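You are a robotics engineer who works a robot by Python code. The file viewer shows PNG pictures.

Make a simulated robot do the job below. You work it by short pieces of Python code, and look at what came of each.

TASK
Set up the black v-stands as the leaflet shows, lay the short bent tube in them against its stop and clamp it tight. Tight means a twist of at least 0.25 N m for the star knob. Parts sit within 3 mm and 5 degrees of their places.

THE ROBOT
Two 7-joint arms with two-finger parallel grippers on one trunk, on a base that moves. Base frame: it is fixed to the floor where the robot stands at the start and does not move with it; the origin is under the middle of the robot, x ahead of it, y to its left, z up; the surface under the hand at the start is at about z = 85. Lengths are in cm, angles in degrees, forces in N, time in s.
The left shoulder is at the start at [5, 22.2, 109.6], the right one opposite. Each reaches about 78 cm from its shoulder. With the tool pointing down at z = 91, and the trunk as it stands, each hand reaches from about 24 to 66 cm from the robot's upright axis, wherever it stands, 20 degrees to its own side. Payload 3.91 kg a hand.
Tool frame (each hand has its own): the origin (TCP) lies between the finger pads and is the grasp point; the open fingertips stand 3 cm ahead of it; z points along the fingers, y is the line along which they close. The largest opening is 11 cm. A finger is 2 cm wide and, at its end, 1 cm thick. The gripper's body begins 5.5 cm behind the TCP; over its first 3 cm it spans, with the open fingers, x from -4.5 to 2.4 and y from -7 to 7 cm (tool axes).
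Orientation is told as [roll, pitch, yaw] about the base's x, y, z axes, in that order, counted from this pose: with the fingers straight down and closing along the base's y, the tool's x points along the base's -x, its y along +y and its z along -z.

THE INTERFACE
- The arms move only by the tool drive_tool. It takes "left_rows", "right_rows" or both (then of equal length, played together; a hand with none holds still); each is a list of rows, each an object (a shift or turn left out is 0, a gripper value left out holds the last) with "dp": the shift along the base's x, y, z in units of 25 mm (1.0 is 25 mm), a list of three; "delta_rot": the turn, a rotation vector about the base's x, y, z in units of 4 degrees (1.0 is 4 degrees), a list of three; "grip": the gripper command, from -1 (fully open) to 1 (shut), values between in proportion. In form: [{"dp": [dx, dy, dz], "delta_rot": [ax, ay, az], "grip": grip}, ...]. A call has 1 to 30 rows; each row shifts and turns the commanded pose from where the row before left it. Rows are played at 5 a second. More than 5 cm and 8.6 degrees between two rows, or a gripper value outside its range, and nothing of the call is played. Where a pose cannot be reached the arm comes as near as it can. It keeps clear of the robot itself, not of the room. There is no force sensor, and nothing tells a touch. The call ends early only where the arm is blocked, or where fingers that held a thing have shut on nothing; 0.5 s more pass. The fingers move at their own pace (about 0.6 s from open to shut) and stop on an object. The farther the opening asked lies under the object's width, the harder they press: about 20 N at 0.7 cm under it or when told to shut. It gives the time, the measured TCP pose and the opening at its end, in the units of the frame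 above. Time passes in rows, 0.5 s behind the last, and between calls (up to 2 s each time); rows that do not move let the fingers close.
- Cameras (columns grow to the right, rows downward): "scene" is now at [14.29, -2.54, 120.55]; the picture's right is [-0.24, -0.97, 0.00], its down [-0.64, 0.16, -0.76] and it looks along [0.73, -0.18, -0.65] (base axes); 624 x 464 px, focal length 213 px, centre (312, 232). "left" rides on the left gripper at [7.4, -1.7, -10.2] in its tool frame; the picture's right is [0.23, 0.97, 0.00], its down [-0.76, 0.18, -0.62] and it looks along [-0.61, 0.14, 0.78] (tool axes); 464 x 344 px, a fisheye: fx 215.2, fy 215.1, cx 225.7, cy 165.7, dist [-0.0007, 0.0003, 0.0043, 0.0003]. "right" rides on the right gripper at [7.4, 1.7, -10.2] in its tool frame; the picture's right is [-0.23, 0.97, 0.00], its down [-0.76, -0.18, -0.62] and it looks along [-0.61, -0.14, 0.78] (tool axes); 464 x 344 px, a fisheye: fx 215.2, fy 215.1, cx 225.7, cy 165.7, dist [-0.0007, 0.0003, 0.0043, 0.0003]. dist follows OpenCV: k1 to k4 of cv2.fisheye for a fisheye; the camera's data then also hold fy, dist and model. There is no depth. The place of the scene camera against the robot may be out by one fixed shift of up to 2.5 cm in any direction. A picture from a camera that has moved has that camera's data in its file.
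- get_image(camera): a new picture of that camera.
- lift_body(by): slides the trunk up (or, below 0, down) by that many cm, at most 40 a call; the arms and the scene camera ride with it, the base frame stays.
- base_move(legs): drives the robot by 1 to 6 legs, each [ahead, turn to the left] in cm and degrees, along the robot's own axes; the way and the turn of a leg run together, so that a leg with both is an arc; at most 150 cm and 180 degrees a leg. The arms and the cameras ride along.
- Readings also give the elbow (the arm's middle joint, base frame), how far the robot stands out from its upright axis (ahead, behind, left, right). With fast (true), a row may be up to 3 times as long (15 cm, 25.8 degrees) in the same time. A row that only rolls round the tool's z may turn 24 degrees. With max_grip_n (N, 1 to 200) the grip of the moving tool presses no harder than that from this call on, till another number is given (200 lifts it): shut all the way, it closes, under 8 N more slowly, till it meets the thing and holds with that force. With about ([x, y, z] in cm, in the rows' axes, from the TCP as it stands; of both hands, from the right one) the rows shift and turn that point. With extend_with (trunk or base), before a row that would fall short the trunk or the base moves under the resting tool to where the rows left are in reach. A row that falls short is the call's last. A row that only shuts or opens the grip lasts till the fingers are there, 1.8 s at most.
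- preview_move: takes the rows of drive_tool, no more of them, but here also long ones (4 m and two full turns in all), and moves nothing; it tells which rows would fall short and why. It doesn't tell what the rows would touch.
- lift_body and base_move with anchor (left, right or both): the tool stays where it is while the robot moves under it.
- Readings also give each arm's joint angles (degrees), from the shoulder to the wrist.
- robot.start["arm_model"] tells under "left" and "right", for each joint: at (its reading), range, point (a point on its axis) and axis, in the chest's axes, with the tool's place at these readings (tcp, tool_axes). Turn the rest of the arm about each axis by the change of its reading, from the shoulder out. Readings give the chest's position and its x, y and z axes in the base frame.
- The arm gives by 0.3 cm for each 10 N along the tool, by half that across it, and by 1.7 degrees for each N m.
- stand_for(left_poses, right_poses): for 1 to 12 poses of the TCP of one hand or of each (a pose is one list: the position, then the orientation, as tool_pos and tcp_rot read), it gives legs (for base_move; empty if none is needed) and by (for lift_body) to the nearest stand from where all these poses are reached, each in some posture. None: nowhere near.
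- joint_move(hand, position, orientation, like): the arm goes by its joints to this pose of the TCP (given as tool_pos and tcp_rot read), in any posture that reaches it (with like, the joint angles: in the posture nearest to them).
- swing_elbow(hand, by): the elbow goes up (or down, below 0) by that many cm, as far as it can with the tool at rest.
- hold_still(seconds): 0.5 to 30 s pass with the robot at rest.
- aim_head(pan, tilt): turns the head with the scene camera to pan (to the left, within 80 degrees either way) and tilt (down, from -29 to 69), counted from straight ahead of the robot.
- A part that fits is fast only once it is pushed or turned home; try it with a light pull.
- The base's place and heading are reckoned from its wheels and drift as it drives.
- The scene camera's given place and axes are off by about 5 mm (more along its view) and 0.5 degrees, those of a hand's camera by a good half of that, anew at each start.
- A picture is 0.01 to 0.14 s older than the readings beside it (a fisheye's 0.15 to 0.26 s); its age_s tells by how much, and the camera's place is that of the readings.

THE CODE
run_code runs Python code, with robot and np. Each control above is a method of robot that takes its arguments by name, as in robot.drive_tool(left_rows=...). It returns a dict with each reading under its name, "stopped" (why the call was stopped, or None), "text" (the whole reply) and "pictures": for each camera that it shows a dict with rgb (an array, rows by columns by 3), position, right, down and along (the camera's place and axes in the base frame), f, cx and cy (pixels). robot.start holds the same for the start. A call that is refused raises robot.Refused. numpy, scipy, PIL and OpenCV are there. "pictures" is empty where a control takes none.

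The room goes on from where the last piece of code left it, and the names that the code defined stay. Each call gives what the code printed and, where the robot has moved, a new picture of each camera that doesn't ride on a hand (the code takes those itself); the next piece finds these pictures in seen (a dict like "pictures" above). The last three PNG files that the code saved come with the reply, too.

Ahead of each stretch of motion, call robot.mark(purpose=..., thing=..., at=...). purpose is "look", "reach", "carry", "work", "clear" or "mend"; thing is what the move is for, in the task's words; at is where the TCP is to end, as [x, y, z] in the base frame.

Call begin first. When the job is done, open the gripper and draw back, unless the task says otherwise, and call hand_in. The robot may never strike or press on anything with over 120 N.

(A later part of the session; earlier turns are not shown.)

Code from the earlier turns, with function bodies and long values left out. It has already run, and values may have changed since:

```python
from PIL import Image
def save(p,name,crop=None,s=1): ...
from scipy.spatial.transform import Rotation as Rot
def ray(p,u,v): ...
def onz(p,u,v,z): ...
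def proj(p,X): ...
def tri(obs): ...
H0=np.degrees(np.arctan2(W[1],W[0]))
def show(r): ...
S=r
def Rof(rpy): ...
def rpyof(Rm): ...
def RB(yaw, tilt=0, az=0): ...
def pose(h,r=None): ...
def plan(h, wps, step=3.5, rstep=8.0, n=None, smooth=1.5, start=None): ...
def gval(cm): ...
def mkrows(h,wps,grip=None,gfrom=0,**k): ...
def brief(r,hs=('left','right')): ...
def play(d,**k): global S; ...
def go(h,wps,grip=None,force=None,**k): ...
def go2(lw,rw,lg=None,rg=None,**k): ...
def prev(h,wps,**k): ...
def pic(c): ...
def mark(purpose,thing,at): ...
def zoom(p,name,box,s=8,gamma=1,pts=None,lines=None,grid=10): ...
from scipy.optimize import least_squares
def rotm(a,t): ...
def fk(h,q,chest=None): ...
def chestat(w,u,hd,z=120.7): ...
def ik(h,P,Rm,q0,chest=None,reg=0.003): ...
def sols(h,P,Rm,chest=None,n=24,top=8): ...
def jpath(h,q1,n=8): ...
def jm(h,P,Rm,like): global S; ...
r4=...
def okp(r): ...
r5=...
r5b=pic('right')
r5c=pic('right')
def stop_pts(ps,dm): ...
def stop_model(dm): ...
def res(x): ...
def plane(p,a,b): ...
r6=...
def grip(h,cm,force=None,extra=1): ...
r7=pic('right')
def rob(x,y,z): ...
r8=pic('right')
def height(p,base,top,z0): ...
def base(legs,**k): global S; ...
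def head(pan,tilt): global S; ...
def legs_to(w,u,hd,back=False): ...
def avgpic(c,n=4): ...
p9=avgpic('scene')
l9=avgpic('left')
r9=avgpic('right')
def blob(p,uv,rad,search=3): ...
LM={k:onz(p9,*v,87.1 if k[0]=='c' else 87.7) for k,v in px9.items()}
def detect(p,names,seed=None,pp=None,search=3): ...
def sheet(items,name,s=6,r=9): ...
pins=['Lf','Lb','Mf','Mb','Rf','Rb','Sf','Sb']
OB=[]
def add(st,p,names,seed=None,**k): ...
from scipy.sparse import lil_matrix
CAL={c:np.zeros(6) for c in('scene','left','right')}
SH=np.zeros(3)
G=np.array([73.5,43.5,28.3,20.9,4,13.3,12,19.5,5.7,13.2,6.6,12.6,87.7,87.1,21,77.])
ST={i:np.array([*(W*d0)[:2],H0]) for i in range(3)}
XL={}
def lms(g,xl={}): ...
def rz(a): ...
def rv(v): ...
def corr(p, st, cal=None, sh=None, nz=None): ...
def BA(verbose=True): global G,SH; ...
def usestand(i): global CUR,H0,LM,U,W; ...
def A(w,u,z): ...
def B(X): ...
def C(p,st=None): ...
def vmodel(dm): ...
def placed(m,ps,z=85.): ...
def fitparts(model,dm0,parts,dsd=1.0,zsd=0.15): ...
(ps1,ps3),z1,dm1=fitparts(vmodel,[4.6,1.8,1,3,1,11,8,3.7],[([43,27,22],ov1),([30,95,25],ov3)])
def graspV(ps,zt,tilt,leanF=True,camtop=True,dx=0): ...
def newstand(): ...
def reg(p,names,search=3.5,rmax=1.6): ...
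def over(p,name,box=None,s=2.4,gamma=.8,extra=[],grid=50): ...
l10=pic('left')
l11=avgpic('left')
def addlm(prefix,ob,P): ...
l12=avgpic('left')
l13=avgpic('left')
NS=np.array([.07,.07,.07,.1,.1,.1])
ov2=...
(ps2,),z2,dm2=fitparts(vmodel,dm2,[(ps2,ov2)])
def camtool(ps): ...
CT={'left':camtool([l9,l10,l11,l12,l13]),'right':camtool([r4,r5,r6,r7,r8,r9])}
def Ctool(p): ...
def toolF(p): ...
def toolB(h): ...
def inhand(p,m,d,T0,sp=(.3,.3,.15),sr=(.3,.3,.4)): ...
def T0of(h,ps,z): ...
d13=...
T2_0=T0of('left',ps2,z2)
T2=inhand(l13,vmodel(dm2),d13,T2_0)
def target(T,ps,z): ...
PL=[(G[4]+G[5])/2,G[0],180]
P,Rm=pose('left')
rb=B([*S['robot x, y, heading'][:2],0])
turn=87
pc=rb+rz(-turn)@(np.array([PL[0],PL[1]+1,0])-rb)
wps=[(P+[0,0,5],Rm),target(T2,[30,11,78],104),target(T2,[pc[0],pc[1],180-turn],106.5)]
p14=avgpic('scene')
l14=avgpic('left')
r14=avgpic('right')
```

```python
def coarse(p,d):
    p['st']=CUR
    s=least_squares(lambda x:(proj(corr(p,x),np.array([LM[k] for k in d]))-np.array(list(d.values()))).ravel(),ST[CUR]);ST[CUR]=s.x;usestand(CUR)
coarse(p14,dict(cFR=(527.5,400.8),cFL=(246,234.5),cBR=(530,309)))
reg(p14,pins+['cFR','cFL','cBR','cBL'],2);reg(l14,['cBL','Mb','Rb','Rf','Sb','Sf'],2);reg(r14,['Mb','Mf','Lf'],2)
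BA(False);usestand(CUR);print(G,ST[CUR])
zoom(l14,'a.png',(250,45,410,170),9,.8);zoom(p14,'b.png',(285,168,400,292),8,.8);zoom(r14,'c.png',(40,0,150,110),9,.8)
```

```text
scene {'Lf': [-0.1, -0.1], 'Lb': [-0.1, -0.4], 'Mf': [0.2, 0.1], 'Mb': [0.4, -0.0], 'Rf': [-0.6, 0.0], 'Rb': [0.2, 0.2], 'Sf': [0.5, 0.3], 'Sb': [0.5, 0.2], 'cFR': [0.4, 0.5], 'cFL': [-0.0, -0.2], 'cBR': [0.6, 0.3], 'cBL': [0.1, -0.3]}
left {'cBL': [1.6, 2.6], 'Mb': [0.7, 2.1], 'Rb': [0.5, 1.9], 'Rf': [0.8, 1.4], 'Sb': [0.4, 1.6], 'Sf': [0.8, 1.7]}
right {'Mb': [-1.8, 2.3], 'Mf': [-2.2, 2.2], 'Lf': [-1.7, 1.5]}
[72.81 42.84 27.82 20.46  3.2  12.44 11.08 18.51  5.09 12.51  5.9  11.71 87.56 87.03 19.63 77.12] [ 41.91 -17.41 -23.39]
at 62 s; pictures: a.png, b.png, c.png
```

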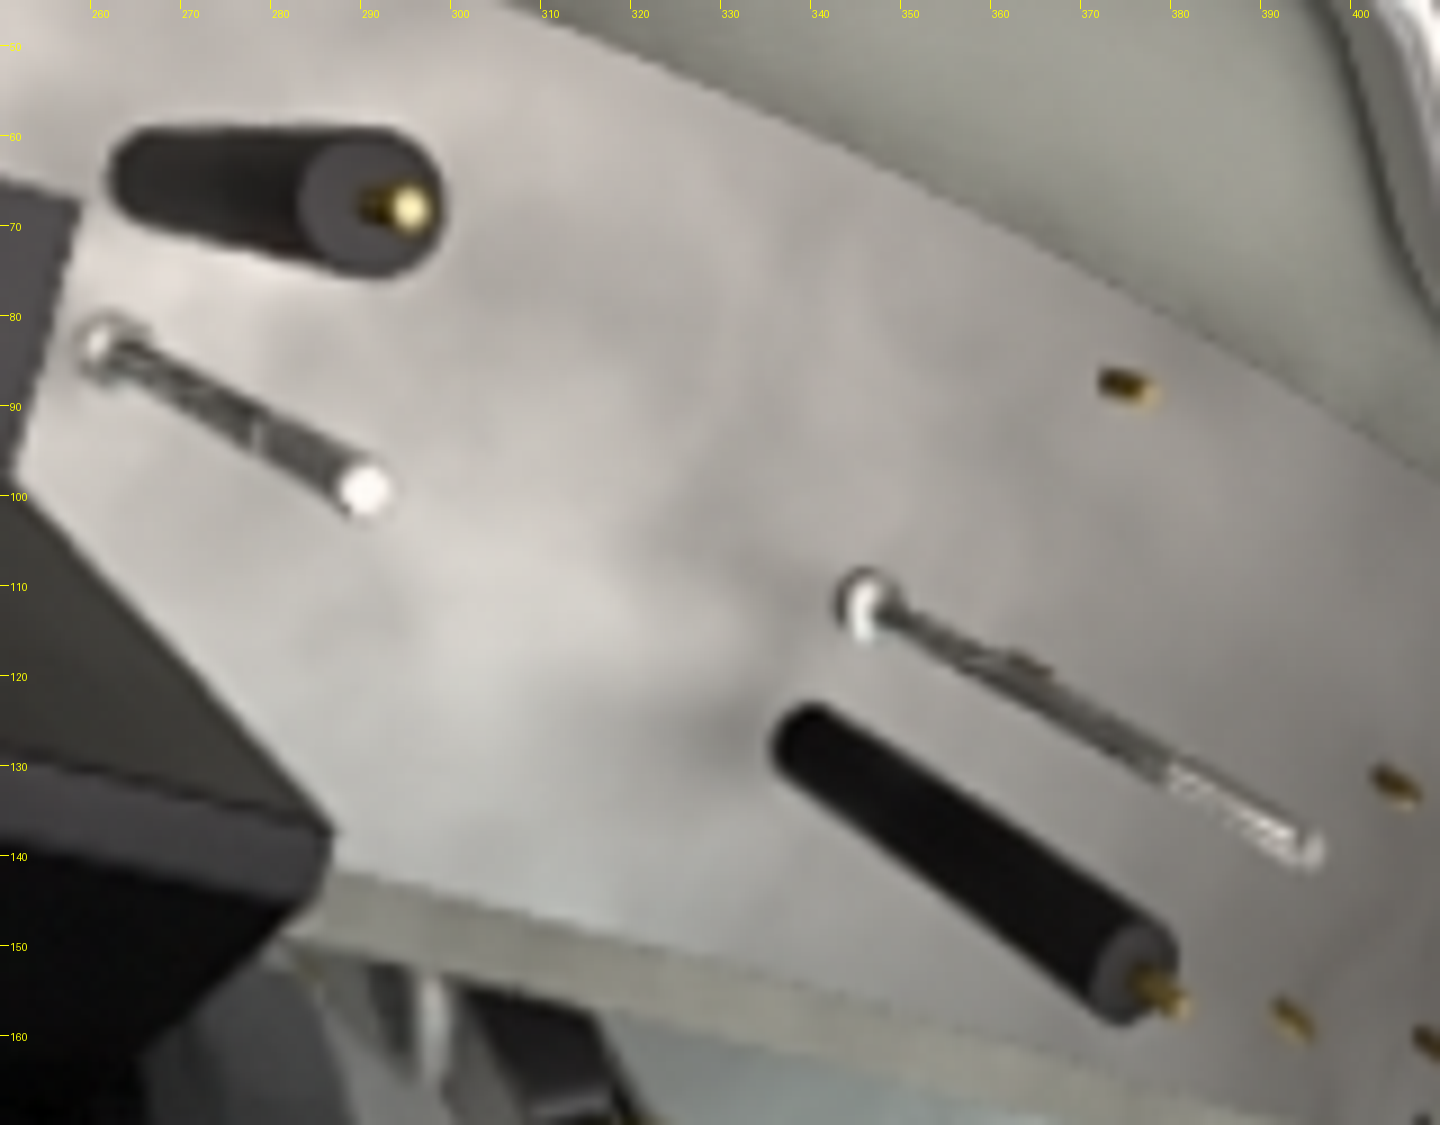

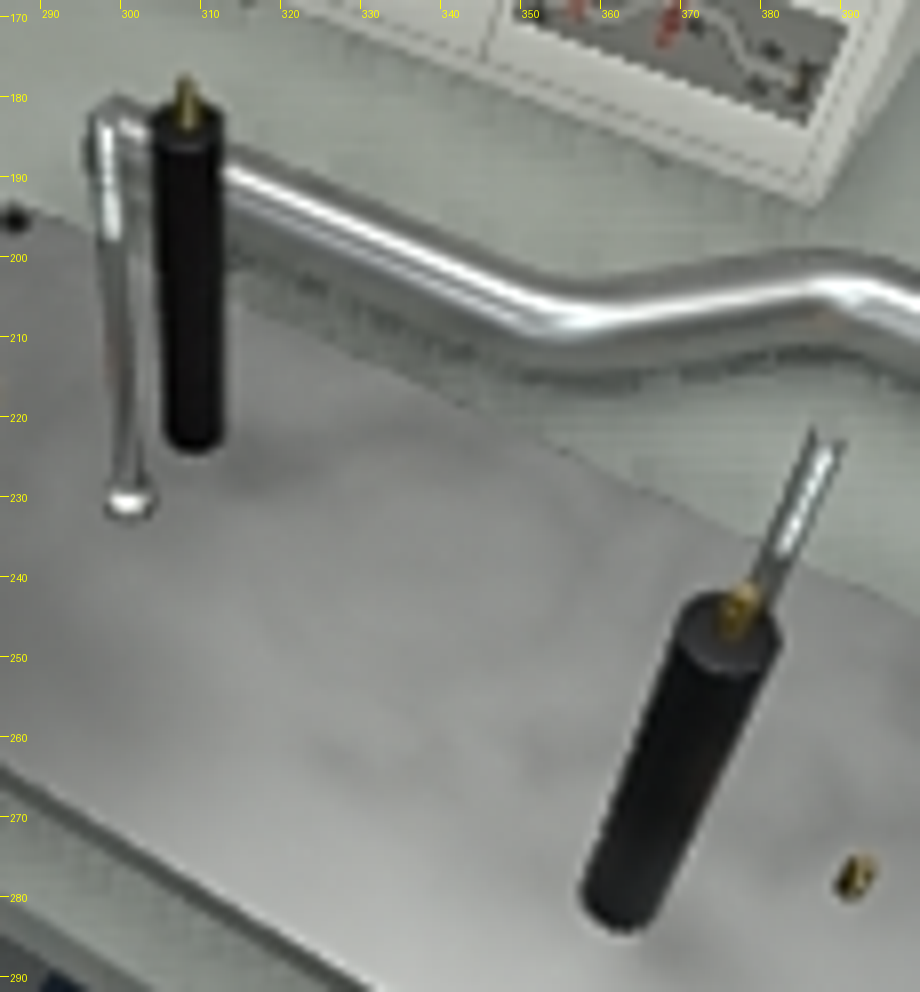

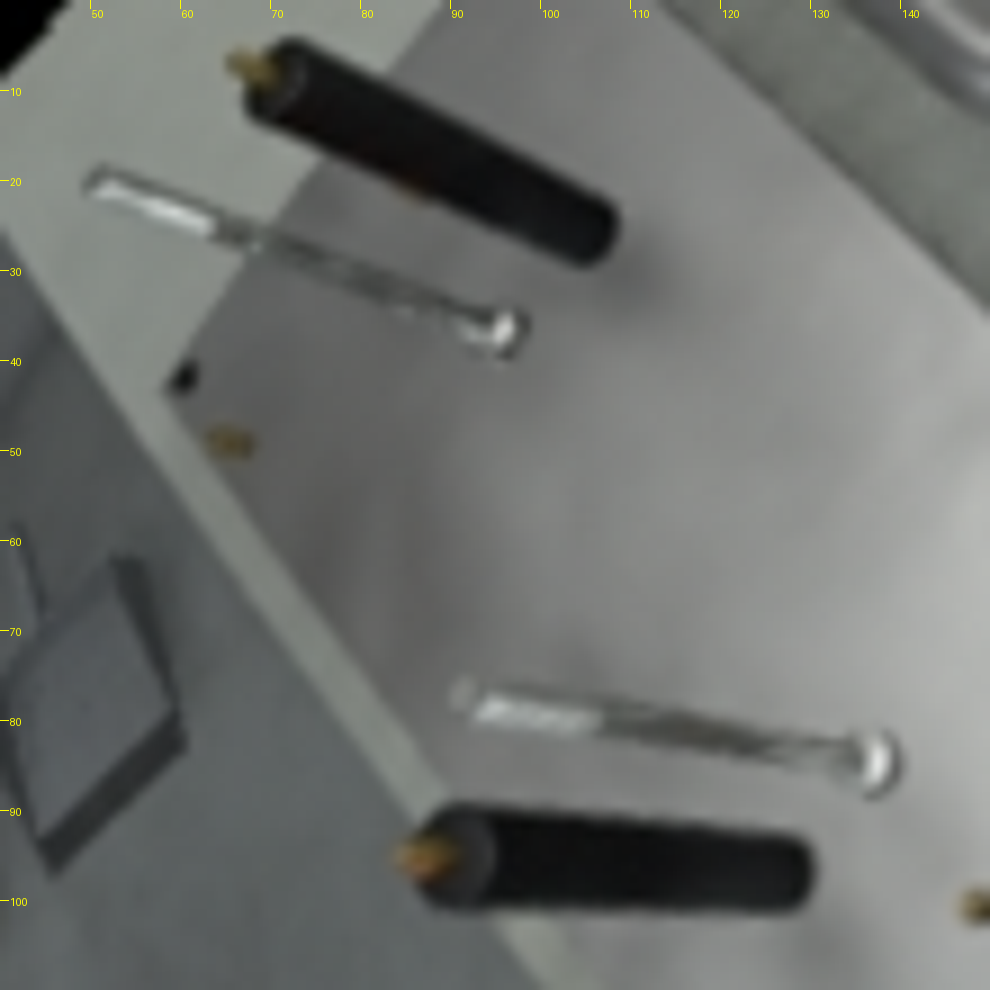

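```python
G=np.concatenate([G[:16],[66.2,11,14.8,48,11.2,7.4,102.5,99,100,87.3]])
def lms(g,xl={}):
    d=dict(Lf=(g[4],g[0],g[12]),Lb=(g[5],g[0],g[12]),Mf=(g[6],g[1],g[12]),Mb=(g[7],g[1],g[12]),Rf=(g[8],g[2],g[12]),Rb=(g[9],g[2],g[12]),Sf=(g[10],g[3],g[12]),Sb=(g[11],g[3],g[12]),cFR=(3,18,g[13]),cBR=(g[14],18,g[13]),cFL=(3,g[15],g[13]),cBL=(g[14],g[15],g[13]))
    for n,i in(('L',16),('M',19)):
        d['stud'+n]=(g[i+1],g[i],g[22]);d['nut'+n]=(g[i+1],g[i],g[25]);d['post'+n]=(g[i+2],g[i],g[23]);d['pin'+n]=(g[i+2],g[i],g[24])
    d.update(xl);return d
def BA(verbose=True):
    global G,SH
    cs=list(CAL);sts=sorted(ST);xn=list(XL);ng=len(G)
    x0=np.concatenate([G,SH]+[CAL[c] for c in cs]+[ST[i] for i in sts]+[XL[k] for k in xn]+[o[1].get('nz',np.zeros(6)) for o in OB])
    i1=ng+3;i2=i1+18;i3=i2+3*len(sts);i4=i3+3*len(xn)
    def one(x,j,Lm=None):
        st,p,d=OB[j];Lm=Lm or lms(x[:ng],{k:x[i3+3*i:i3+3*i+3] for i,k in enumerate(xn)})
        ci=i1+6*cs.index(p['cam']);si=i2+3*sts.index(st);nz=x[i4+6*j:i4+6*j+6]
        q=corr(p,x[si:si+3],x[ci:ci+6],x[ng:i1],nz)
        sg=np.array([.25 if k[0]=='c' else .45 for k in d])[:,None]
        return np.concatenate([((proj(q,np.array([Lm[k] for k in d]))-np.array(list(d.values())))/sg).ravel(),nz/(NS if p['cam']!='scene' else NS*[2,2,2,1,1,1])])
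    pr=np.concatenate([[1.2]*3,[1,1,1,.4,.4,.4],[.2,.2,.3,.25,.25,.25]*2])
    def f(x):
        Lm=lms(x[:ng],{k:x[i3+3*i:i3+3*i+3] for i,k in enumerate(xn)})
        return np.concatenate([one(x,j,Lm) for j in range(len(OB))]+[x[ng:i2]/pr])
    ns=[2*len(o[2])+6 for o in OB];J=lil_matrix((sum(ns)+21,len(x0)),dtype=int);J[:,:i4]=1;k=0
    for j,n in enumerate(ns): J[k:k+n,i4+6*j:i4+6*j+6]=1;k+=n
    from scipy.optimize._numdiff import approx_derivative,group_columns
    gr=group_columns(J)
    s=least_squares(f,x0,jac=lambda x:approx_derivative(f,x,method='2-point',abs_step=1e-5,sparsity=(J,gr)).toarray(),loss='soft_l1',f_scale=2,max_nfev=25);x=s.x
    G=x[:ng];SH=x[ng:i1]
    for i,c in enumerate(cs): CAL[c]=x[i1+6*i:i1+6*i+6]
    for i,k in enumerate(sts): ST[k]=x[i2+3*i:i2+3*i+3]
    for i,k in enumerate(xn): XL[k]=x[i3+3*i:i3+3*i+3]
    for j,o in enumerate(OB): o[1]['nz']=x[i4+6*j:i4+6*j+6]
    if verbose:
        sd=np.sqrt(np.diag(np.linalg.pinv(s.jac.T@s.jac)))
        print('G',G,'\nSH',SH)
        for i,c in enumerate(cs):print(c,CAL[c],sd[i1+6*i:i1+6*i+6])
    print('stand',ST[CUR],'rms',[round(float(np.sqrt(np.mean(one(x,j)**2))),2) for j in range(len(OB))][-8:],'nz',OB[-1][1]['nz'])
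    usestand(CUR)
def man(p,**d):
    p.setdefault('st',CUR)
    ent=[o for o in OB if o[1] is p]
    if not ent: ent=[[p['st'],p,{}]];OB.append(ent[0])
    ent[0][2].update({k:np.array(v,float) for k,v in d.items()})
man(l14,studL=(290.6,99.2),postL=(291.2,67.6),pinL=(295.5,68),nutL=(261.8,83.4),nutM=(346,112.2),postM=(376,153),pinM=(380.6,156.2),studM=(395.5,139.3))
man(p14,postL=(308.2,183.4),pinL=(308,178.2),nutL=(301,230.7),postM=(376,246.8),pinM=(378.2,242),studM=(388.7,222.3))
man(r14,studL=(50.3,19.8),postL=(70.7,8.7),pinL=(66.3,6.8),nutL=(95.8,36.8),nutM=(137.2,84.6),postM=(90.5,95.2),pinM=(85.6,95.2),studM=(91.3,77.3),cFL=(60.4,41.9))
man(p9,studL=(146.3,285.8),studM=(254.2,286.7),postL=(164.3,278.5),pinL=(161.8,274.6),postM=(251.8,315.2),pinM=(250.3,310.5),nutL=(179.8,329.5))
BA()
for o in OB[-3:]:print(o[1]['nz'])
def partpose(p,T):
    P,Rm=toolF(p) if isinstance(p,dict) else toolB(p);Rp=Rm@T[1];return P+Rm@T[0],Rot.from_matrix(Rp).as_euler('xyz',degrees=True)
T2=inhand(l13,vmodel(dm2),d13,T2_0)
print(partpose(l14,T2),partpose('left',T2))
```

```text
G [ 72.8   42.83  27.81  20.46   3.19  12.44  11.09  18.51   5.09  12.51   5.9   11.7   87.66  87.13  19.63  77.13  66.35  11.42  15.01  47.87  11.2
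   7.61 102.33  99.61 100.92  87.16] 
SH [-0.21  0.16 -1.31]
scene [ 0.55 -1.14 -0.18 -0.16 -0.38 -0.02] [0.16 0.32 0.28 0.09 0.11 0.09]
left [ 0.07  0.18  0.03 -0.12 -0.31 -0.08] [0.1  0.13 0.18 0.11 0.1  0.12]
right [-0.03 -0.04  0.14 -0.1  -0.02  0.14] [0.12 0.13 0.2  0.13 0.12 0.12]
stand [ 41.88 -17.44 -23.37] rms [0.34, 0.38, 0.48, 0.54, 0.4, 0.48, 0.63, 0.51] nz [ 0.04 -0.02  0.04 -0.02  0.11  0.02]
[-0.    0.24 -0.06 -0.05 -0.02 -0.  ]
[-0.03 -0.03  0.02  0.02 -0.08  0.02]
[ 0.04 -0.02  0.04 -0.02  0.11  0.02]
inhand corr [-0.09  0.11  0.29  0.08  0.05 -0.01] res [-0.1 -0.1  0.   0.1  0.  -0.   0.3  0.1 -0.3 -0.2 -0.  -0.   0.1  0.1]
(array([  8.28,  73.45, 106.58]), array([ -0.  ,  -0.72, 179.63])) (array([  8.16,  73.46, 106.67]), array([  0.18,  -0.65, 179.69]))
at 62 s; pictures: none, as the robot has not moved
```

```python
PL=[(G[4]+G[5])/2,G[0],180];ZP=G[13]
go('left',[target(T2,PL,96),target(T2,PL,ZP+2.2)],step=2.5)
def look(h): robot_hold(0.5);return avgpic(h)
```

```text
t 64.5 stopped: None
  left B [ 7.97 72.63 96.44] rot [-0.1, 11.7, 156.5] yawB 179.9 open 3.6 q [108.6, 39.5, -124.2, 108.7, -91.6, 56.0, 42.7] elbB [-18.16  87.33 126.99]
at 65 s; pictures: scene
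```

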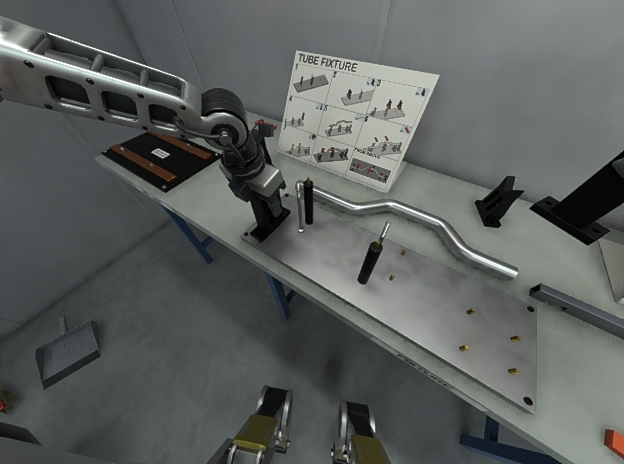

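```python
l15=avgpic('left');p15=avgpic('scene');l15['st']=p15['st']=CUR;p15['nz']=p14['nz']
over(l15,'l.png',(0,0,464,240),3.2)
over(l15,'a.png',(205,45,270,105),12,.6,grid=10)
Pq,eq=partpose('left',T2);print(Pq,eq)
over(p15,'b.png',(235,175,320,255),11,.6,extra=placed(vmodel(dm2),[Pq[0],Pq[1],eq[2]],Pq[2]).values(),grid=10)
```

```text
[ 7.9  72.71 89.37] [ -0.12  -0.35 179.75]
at 65 s; pictures: l.png, a.png, b.png
```

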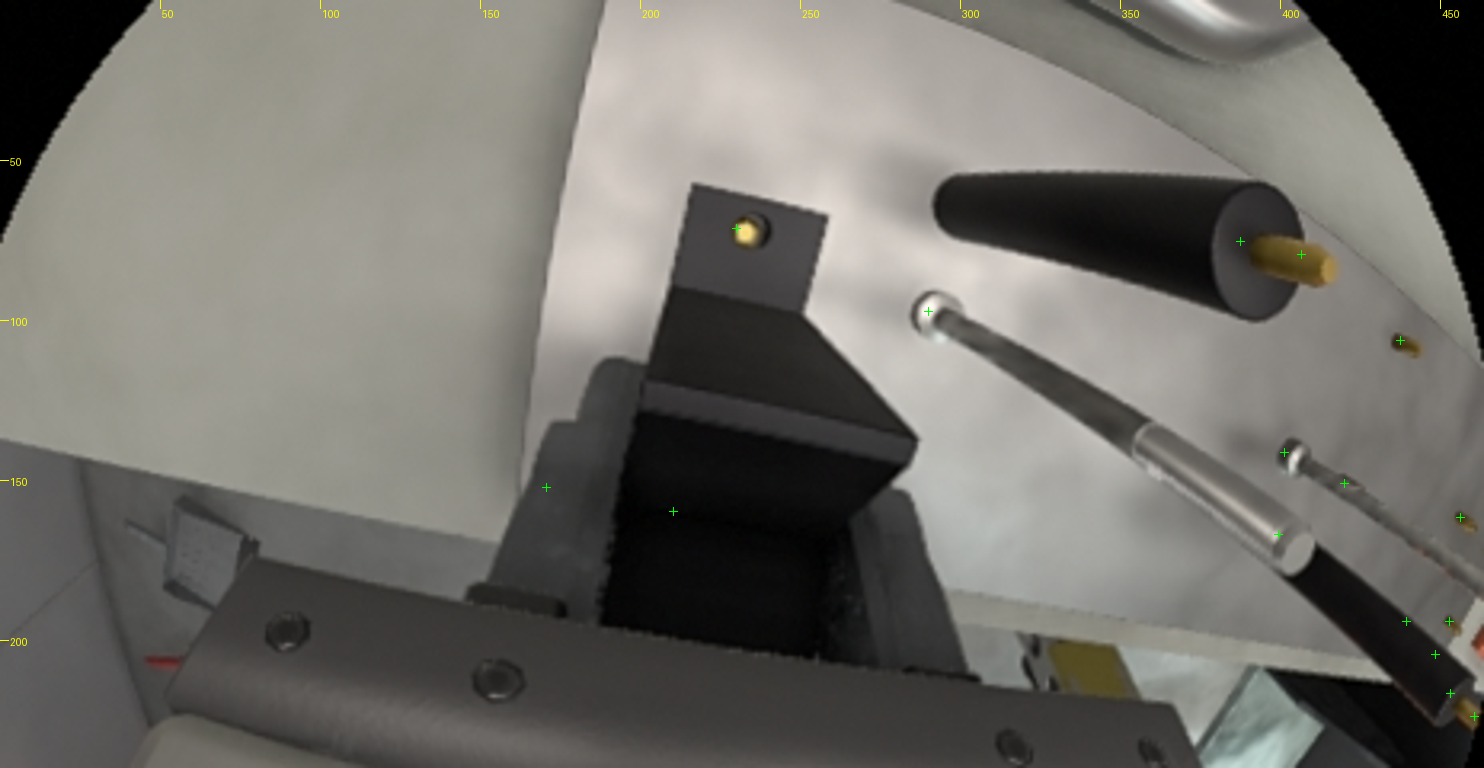

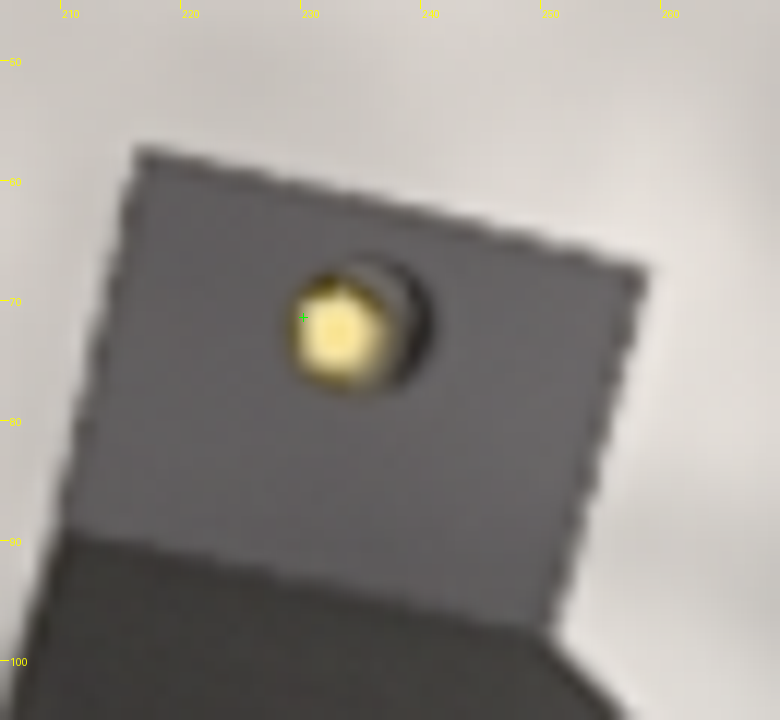

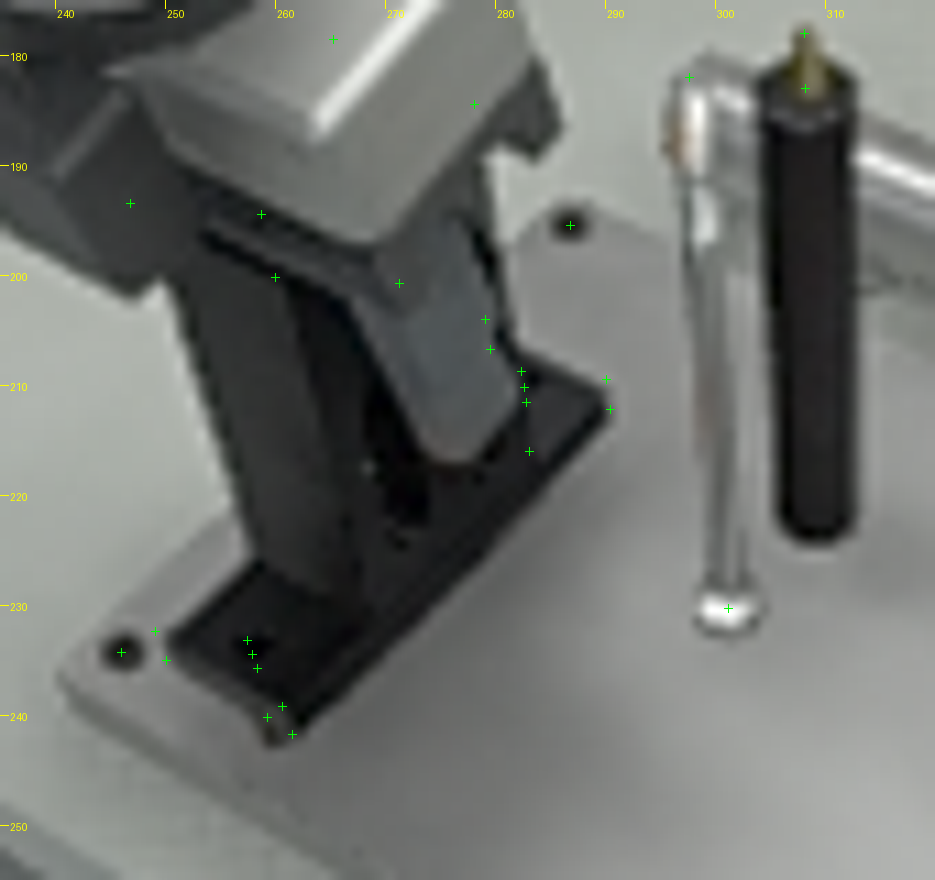

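```python
def tiles(p,centers,name,r=18,s=10,gamma=.7,cols=4,pts=None):
    t=[np.array(zoom(p,None,(int(u)-r,int(v)-r,int(u)+r,int(v)+r),s,gamma,grid=5,pts=pts)) for u,v in centers]
    while len(t)%cols:t.append(np.zeros_like(t[0]))
    Image.fromarray(np.vstack([np.hstack(t[i:i+cols]) for i in range(0,len(t),cols)])).save(name)
tiles(l15,[(398,78),(405,172),(293,98),(405,143),(439,108),(450,222)],'a.png',r=25,s=9,cols=3)
```

```text
at 65 s; pictures: a.png
```

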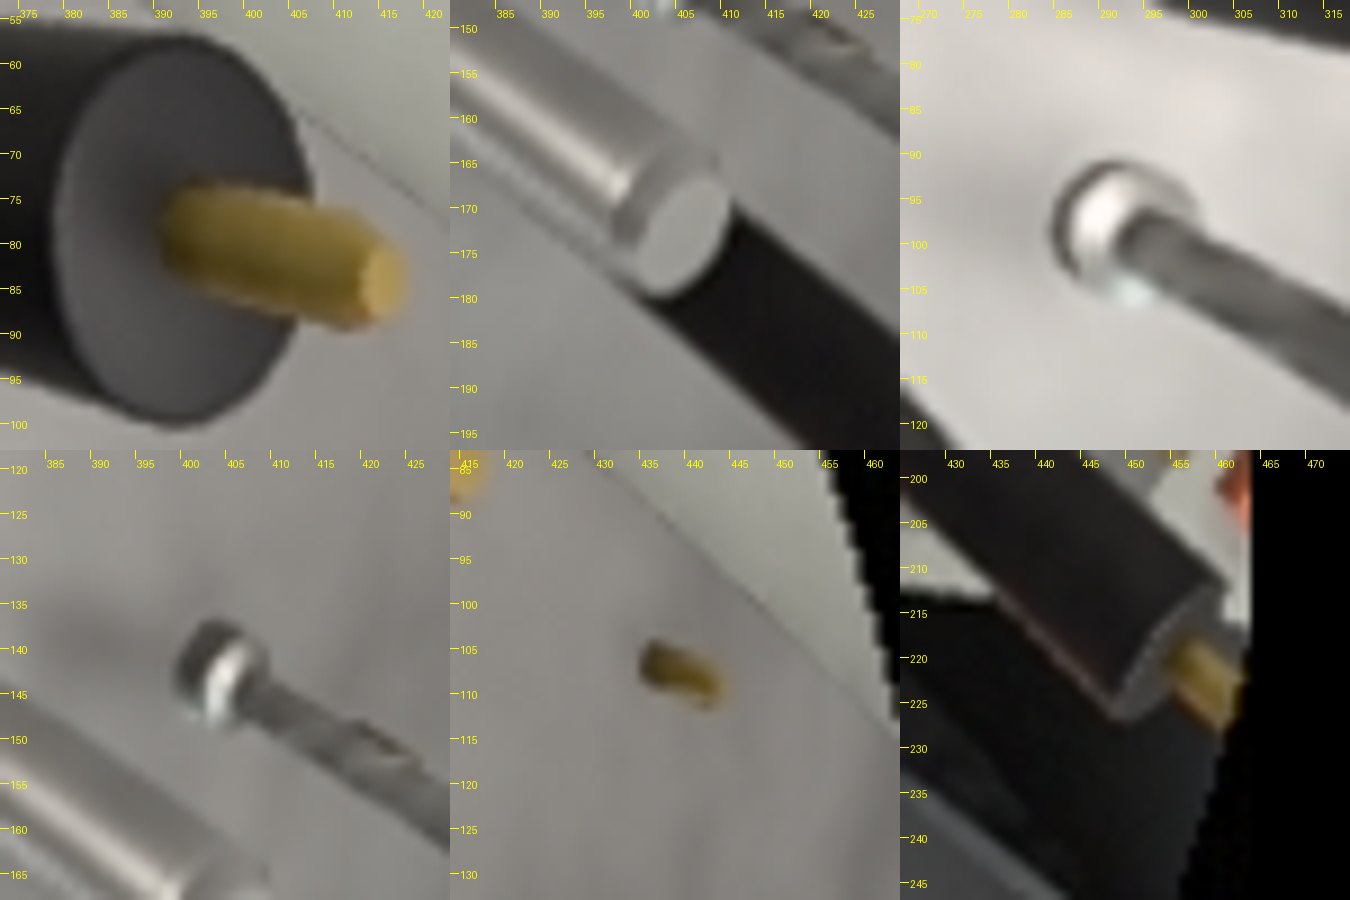

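```python
_lms=lms
def lms(g,xl={}):
    d=_lms(g,xl)
    for k in pins: d[k+'t']=(d[k][0],d[k][1],g[13]+1.25)
    return d
man(l15,Lbt=(233,72.7),postL=(393.7,78.9),pinL=(415.4,84.2),studL=(405.6,173),nutL=(292.8,98.8),nutM=(404.6,143),Mb=(440,108),postM=(455.7,219.4))
BA()
(ps2,),z2,dm2=fitparts(vmodel,dm2,[(ps2,ov2)])
T2=inhand(l13,vmodel(dm2),d13,T2_0)
PL=[(G[4]+G[5])/2,G[0],180];ZP=G[13];print(PL,ZP)
print(partpose(l15,T2),partpose('left',T2))
P,Rm=toolF(l15);print([P+Rm@(T2[0]+T2[1]@vmodel(dm2)[k]) for k in('hN0','hF0')],LM['Lb'],LM['Lf'])
```

```text
G [ 72.7   42.79  27.8   20.45   3.2   12.43  11.07  18.48   5.08  12.49   5.89  11.69  87.74  87.22  19.59  77.01  66.25  11.41  14.98  47.81  11.19
   7.6  102.38  99.66 101.06  87.3 ] 
SH [-0.15  0.16 -1.3 ]
scene [ 0.57 -1.14 -0.18 -0.17 -0.38 -0.01] [0.17 0.32 0.28 0.09 0.11 0.09]
left [ 0.1   0.11  0.06 -0.18 -0.34 -0.1 ] [0.09 0.12 0.18 0.09 0.1  0.11]
right [-0.05 -0.03  0.12 -0.08  0.    0.15] [0.12 0.13 0.2  0.13 0.12 0.12]
stand [ 41.91 -17.43 -23.37] rms [0.41, 0.48, 0.5, 0.57, 0.47, 0.65, 0.58, 0.84] nz [-0.07 -0.13  0.17  0.   -0.13 -0.06]
poses [[38.67 13.02 66.9 ]] z 85.47 dm [ 5.44  1.75  1.03  2.77  1.74 10.78  8.39  4.58] 
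res px [-0.3  0.2  0.1  0.2  0.1  0.   0.1 -0.4 -0.1  0.4  0.1  0.7 -0.2 -0.6  0.4  0.4 -0.   0.1 -0.2 -0.1  0.3 -0.2 -0.1  0.1  0.4 -0.2  0.  -0.  -0.3
 -0.   0.1  0.1 -0.2 -0.3 -0.7  0.1  0.2  0.2  0.1  0.2  0.7  0.1  0.2  0.4  0.1  0.2  0.3  0.2  0.   0.7  0.2  0.1 -0.   0.1 -0.1  0.   0.5 -0.2
 -0.3 -0.2  0.4  0.2 -0.   0.1 -0.1  0.   0.2  0.1  0.2  0.2 -0.   0.1 -0.1  0.1  0.2  0.   0.   0.2  0.   0.4 -0.  -0.2 -0.3 -0.1 -0.3  0.1 -0.
  0.4  0.3  0.3 -0.1  0.4  0.2 -0.   0.5  0.   0.1  0.1 -0.1  0.1 -0.  -0.2 -0.1  0.5 -0.1  0.1 -0.2 -0.6  0.2 -0. ]
inhand corr [-0.15  0.11  0.32  0.06  0.03  0.01] res [-0.1 -0.1  0.   0.1  0.  -0.   0.3  0.1 -0.3 -0.2 -0.   0.  -0.   0.1]
[np.float64(7.813074350050981), np.float64(72.70060383883461), 180] 87.21898467700059
(array([ 8.  , 72.69, 89.27]), array([ -0.24,  -0.31, 179.69])) (array([ 7.94, 72.69, 89.4 ]), array([ -0.13,  -0.37, 179.77]))
[array([12.58, 72.66, 89.25]), array([ 3.43, 72.71, 89.3 ])] [12.43 72.7  87.74] [ 3.2  72.7  87.74]
at 65 s; pictures: none, as the robot has not moved
```

```python
def rel(p,T,ps,z):
    # goal in reading terms: the move from the picture's tool pose to the wanted one
    h=p['cam'];Pf,Rf=toolF(p);Rw=rz(ps[2])@T[1].T;Pw=np.array([ps[0],ps[1],z])-Rw@T[0]
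    P,Rm=p['tool'];Q=rz(H0)
    return P+Q@(Pw-Pf),Q@Rw@Rf.T@Q.T@Rm
def seq(h,steps,force=None):
    # steps: (pos,R,n rows)
    st=pose(h);rows=[]
    for s_ in steps:
        P,Rm,n=s_[:3];Rm=st[1] if Rm is None else Rm
        rows+=mkrows(h,[(P,Rm)],grip=s_[3] if len(s_)>3 else None,n=n,start=st);st=(np.array(P,float),Rm)
    return play({h:rows},**({'max_grip_n':force} if force else {}))
seq('left',[(*rel(l15,T2,PL,ZP+1.7),2),(*rel(l15,T2,PL,ZP+0.4),4)])
print(partpose('left',T2))
l16=pic('left');zoom(l16,'a.png',(190,40,300,150),8,.6)
```

```text
t 66.0 stopped: None
  left B [ 7.72 72.78 94.88] rot [-0.4, 12.4, 156.7] yawB 180.1 open 3.6 q [106.6, 39.6, -125.2, 109.1, -95.3, 53.9, 45.0] elbB [-17.5   87.46 126.12]
(array([ 7.8 , 72.9 , 87.85]), array([  -0.42,    0.32, -179.97]))
at 66 s; pictures: scene, a.png
```

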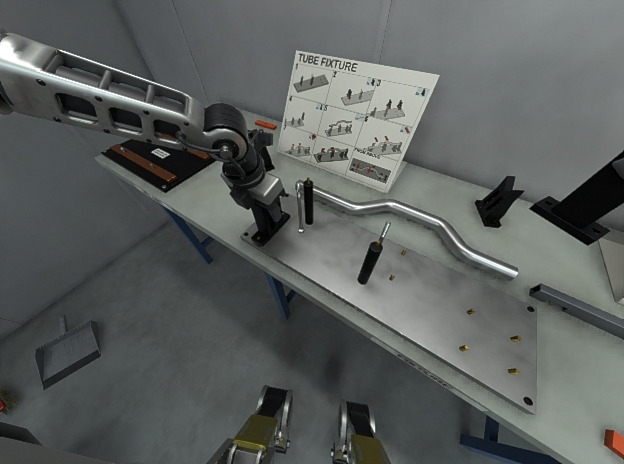

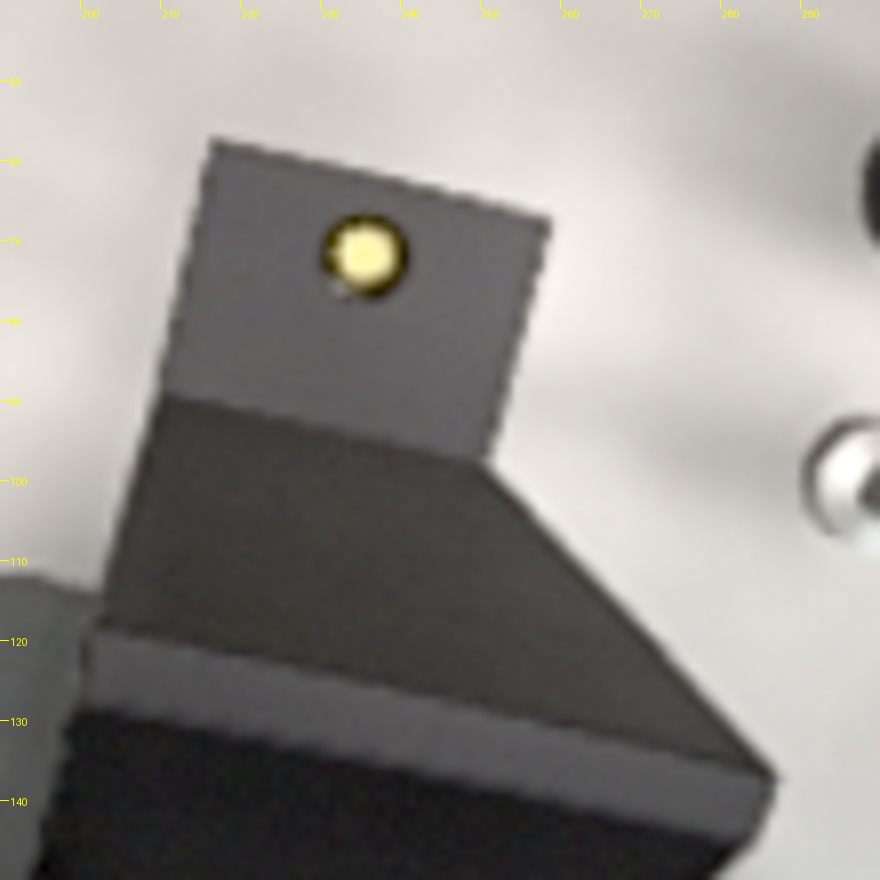

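```python
def dz(h,d,n=3,wait=1,force=None): return play({h:[{'dp':[0,0,d/2.5/n]}]*n+[{'dp':[0,0,0]}]*wait},**({'max_grip_n':force} if force else {}))
l16=avgpic('left')
mark('work','thick black v-stand',pose('left')[0]-[0,0,.5])
dz('left',-1.0,4)
print(partpose('left',T2))
l17=pic('left');p17=pic('scene')
Image.fromarray(np.vstack([np.array(zoom(l,None,(190,45,430,190),4.5,.6)) for l in(l16,l17)])).save('a.png')
p17['st']=CUR;p17['nz']=p14['nz'];over(p17,'b.png',(235,175,320,255),11,.6,extra=placed(vmodel(dm2),PL,ZP).values(),grid=10)
```

```text
t 67.0 stopped: None
  left B [ 7.69 72.64 94.41] rot [-0.2, 12.2, 156.7] yawB 180.1 open 3.6 q [105.9, 39.3, -125.1, 108.4, -95.3, 53.7, 44.7] elbB [-17.48  87.49 126.04]
(array([ 7.74, 72.73, 87.37]), array([ -0.23,   0.13, 179.99]))
at 67 s; pictures: scene, a.png, b.png
```

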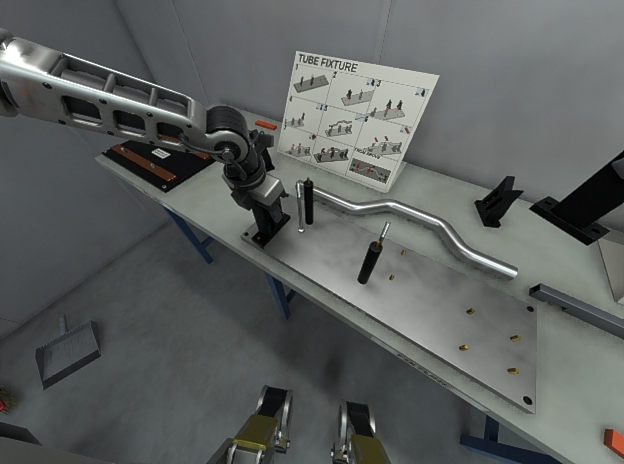

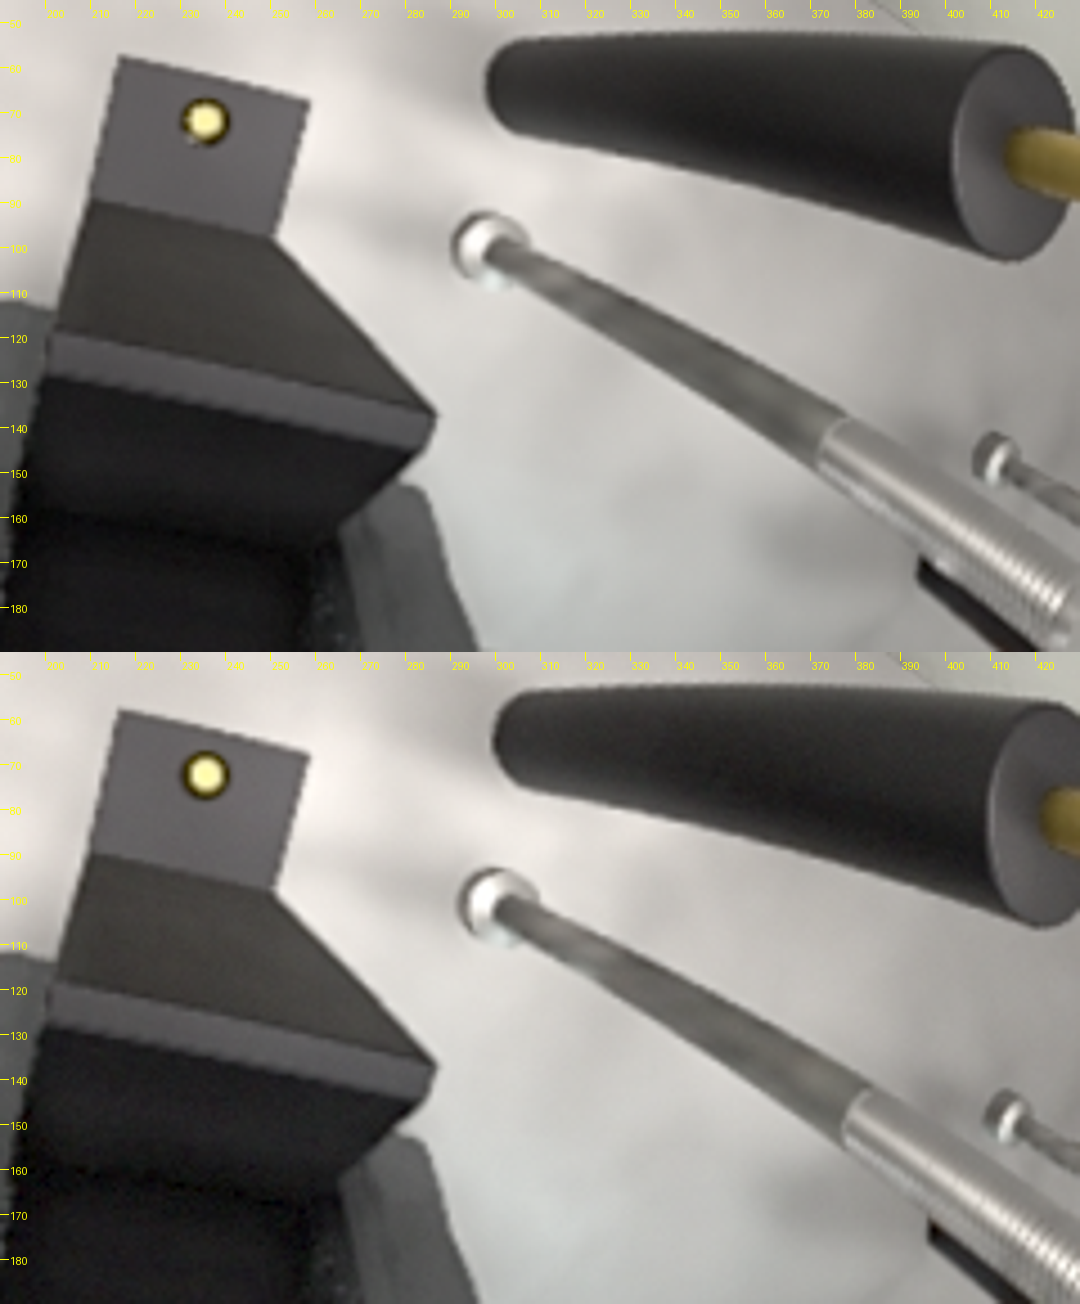

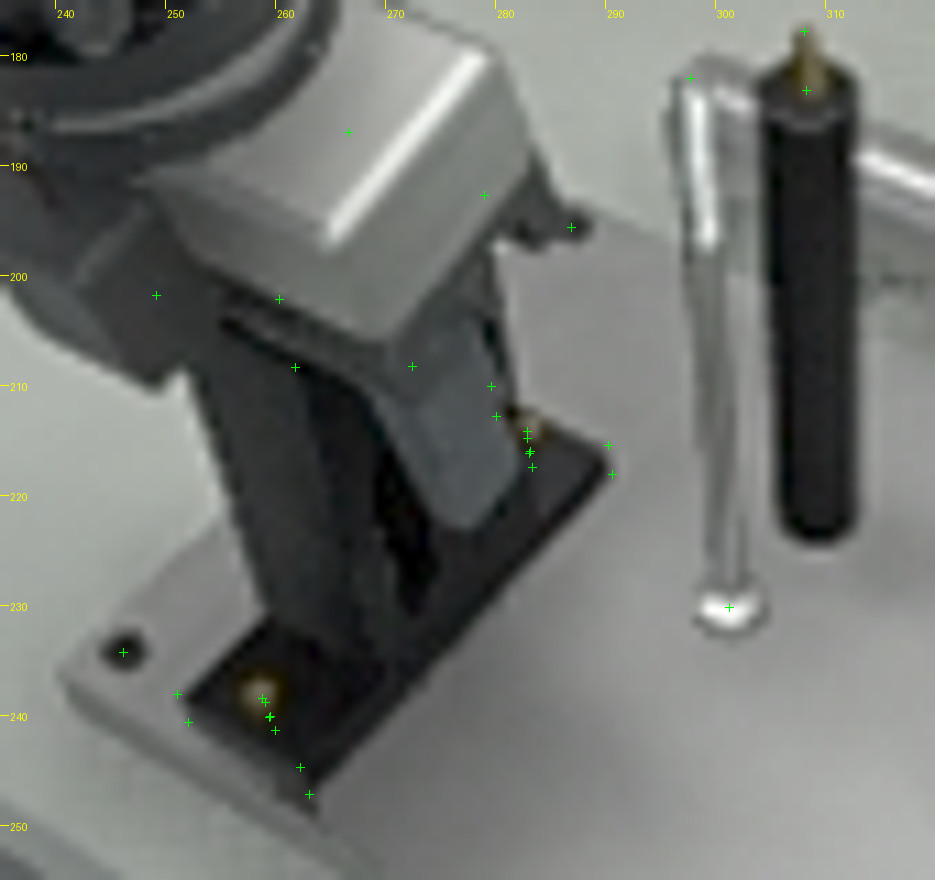

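```python
l17=avgpic('left')
dz('left',0.75,3,2)
print(partpose('left',T2))
l18=pic('left')
Image.fromarray(np.vstack([np.array(zoom(l,None,(190,45,450,190),4.5,.6)) for l in(l17,l18)])).save('a.png')
```

```text
t 68.1 stopped: None
  left B [ 7.68 72.63 94.42] rot [-0.2, 12.3, 156.7] yawB 180.1 open 3.6 q [106.1, 39.6, -125.1, 108.8, -95.6, 53.8, 45.0] elbB [-17.94  87.21 126.22]
(array([ 7.74, 72.72, 87.38]), array([ -0.23,   0.23, 179.99]))
at 68 s; pictures: scene, a.png
```

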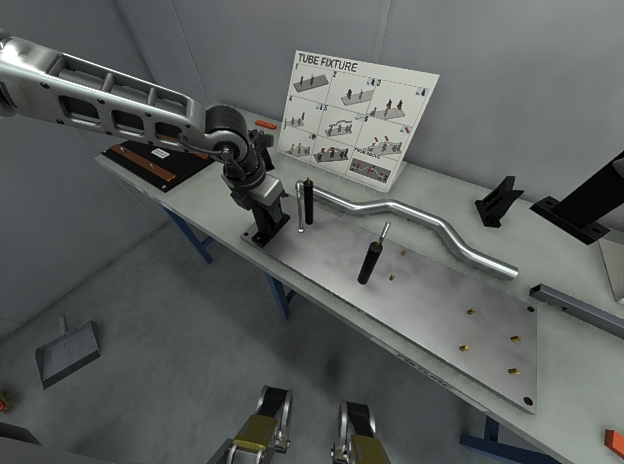

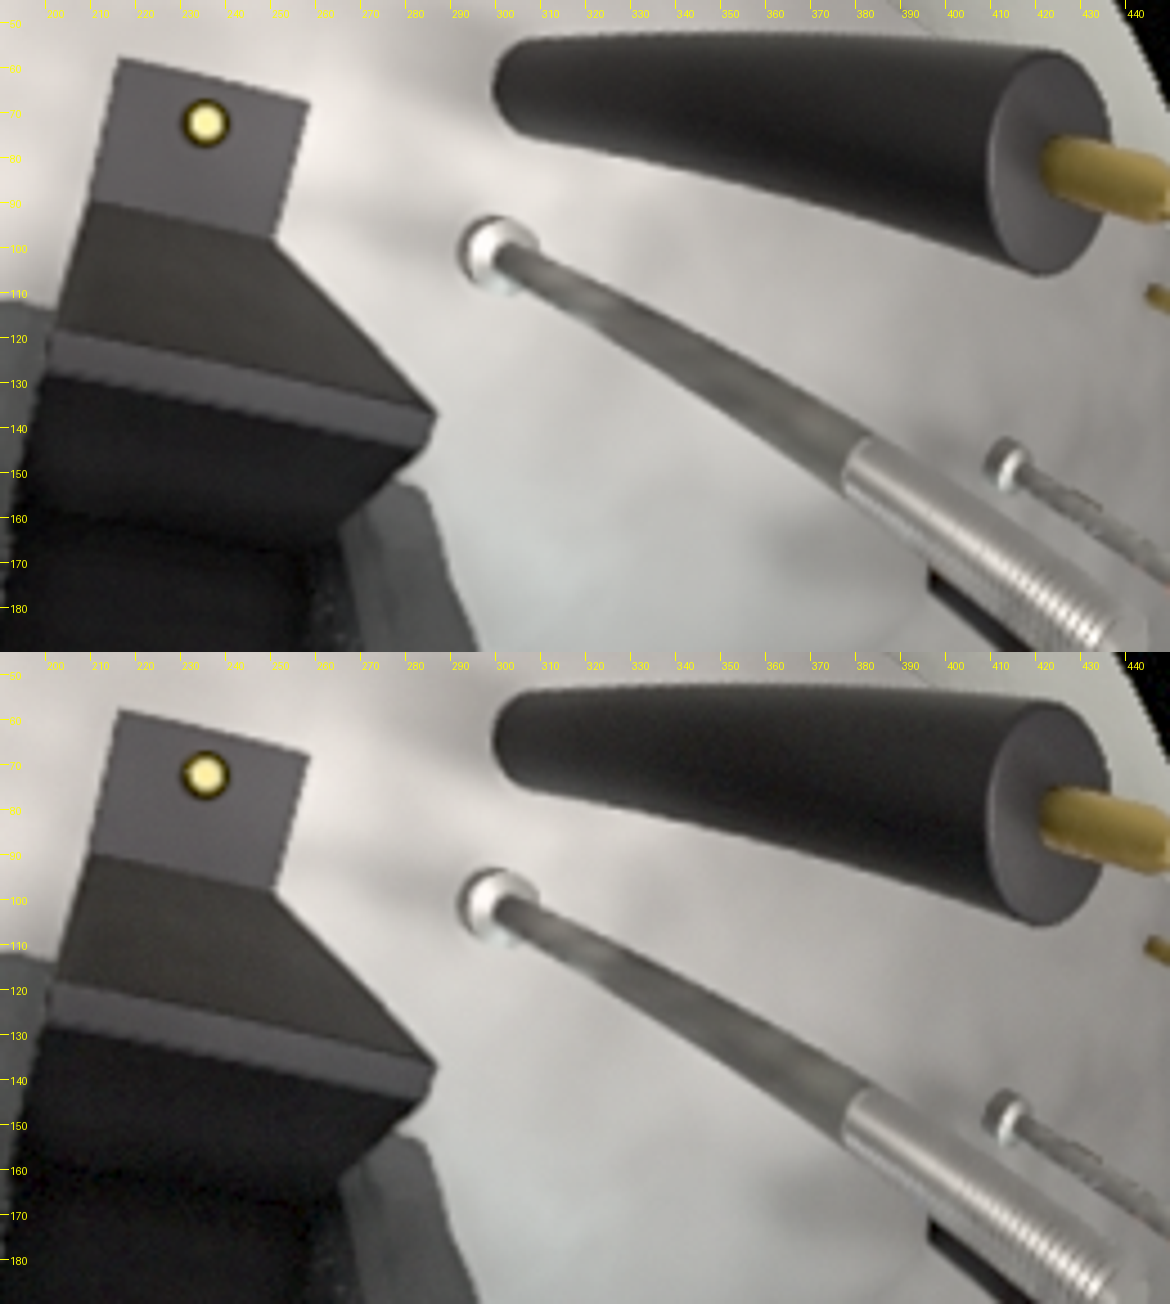

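```python
P,Rm=pose('left')
wps=[(P+[0,0,11],Rm),(A(12,80,108),RB(200,5,20)),(A(18.5,87,106),RB(225,0,0))]
if okp(prev('left',wps)):
    mark('clear','thick black v-stand',wps[0][0])
    play({'left':[{'dp':[0,0,-.08]},{'grip':gval(5.6)}]})
    mark('reach','tapered black v-stand',A(ps3[0],ps3[1],95))
    go('left',wps,step=3)
    l19=pic('left');p19=pic('scene');l19['st']=p19['st']=CUR;p19['nz']=p14['nz']
    over(l19,'l.png',(0,0,464,240),3.2,extra=placed(vmodel(dm1),ps3,z1).values());over(p19,'b.png',(200,100,340,260),6,.6,extra=placed(vmodel(dm1),ps3,z1).values(),grid=10)
```

```text
11 every row is in reach
t 69.6 stopped: None
  left B [ 7.55 72.68 94.27] rot [0.1, 12.6, 156.7] yawB 180.1 open 5.59 q [105.7, 39.8, -125.1, 108.8, -95.8, 53.3, 44.9] elbB [-17.59  87.62 125.71]
t 72.5 stopped: None
  left B [ 18.44  86.89 106.04] rot [0.0, -0.4, -158.1] yawB -134.7 open 5.59 q [103.8, 20.1, -118.4, 40.9, -63.3, 85.3, 36.8] elbB [ -9.61  81.13 126.46]
at 72 s; pictures: scene, l.png, b.png
```

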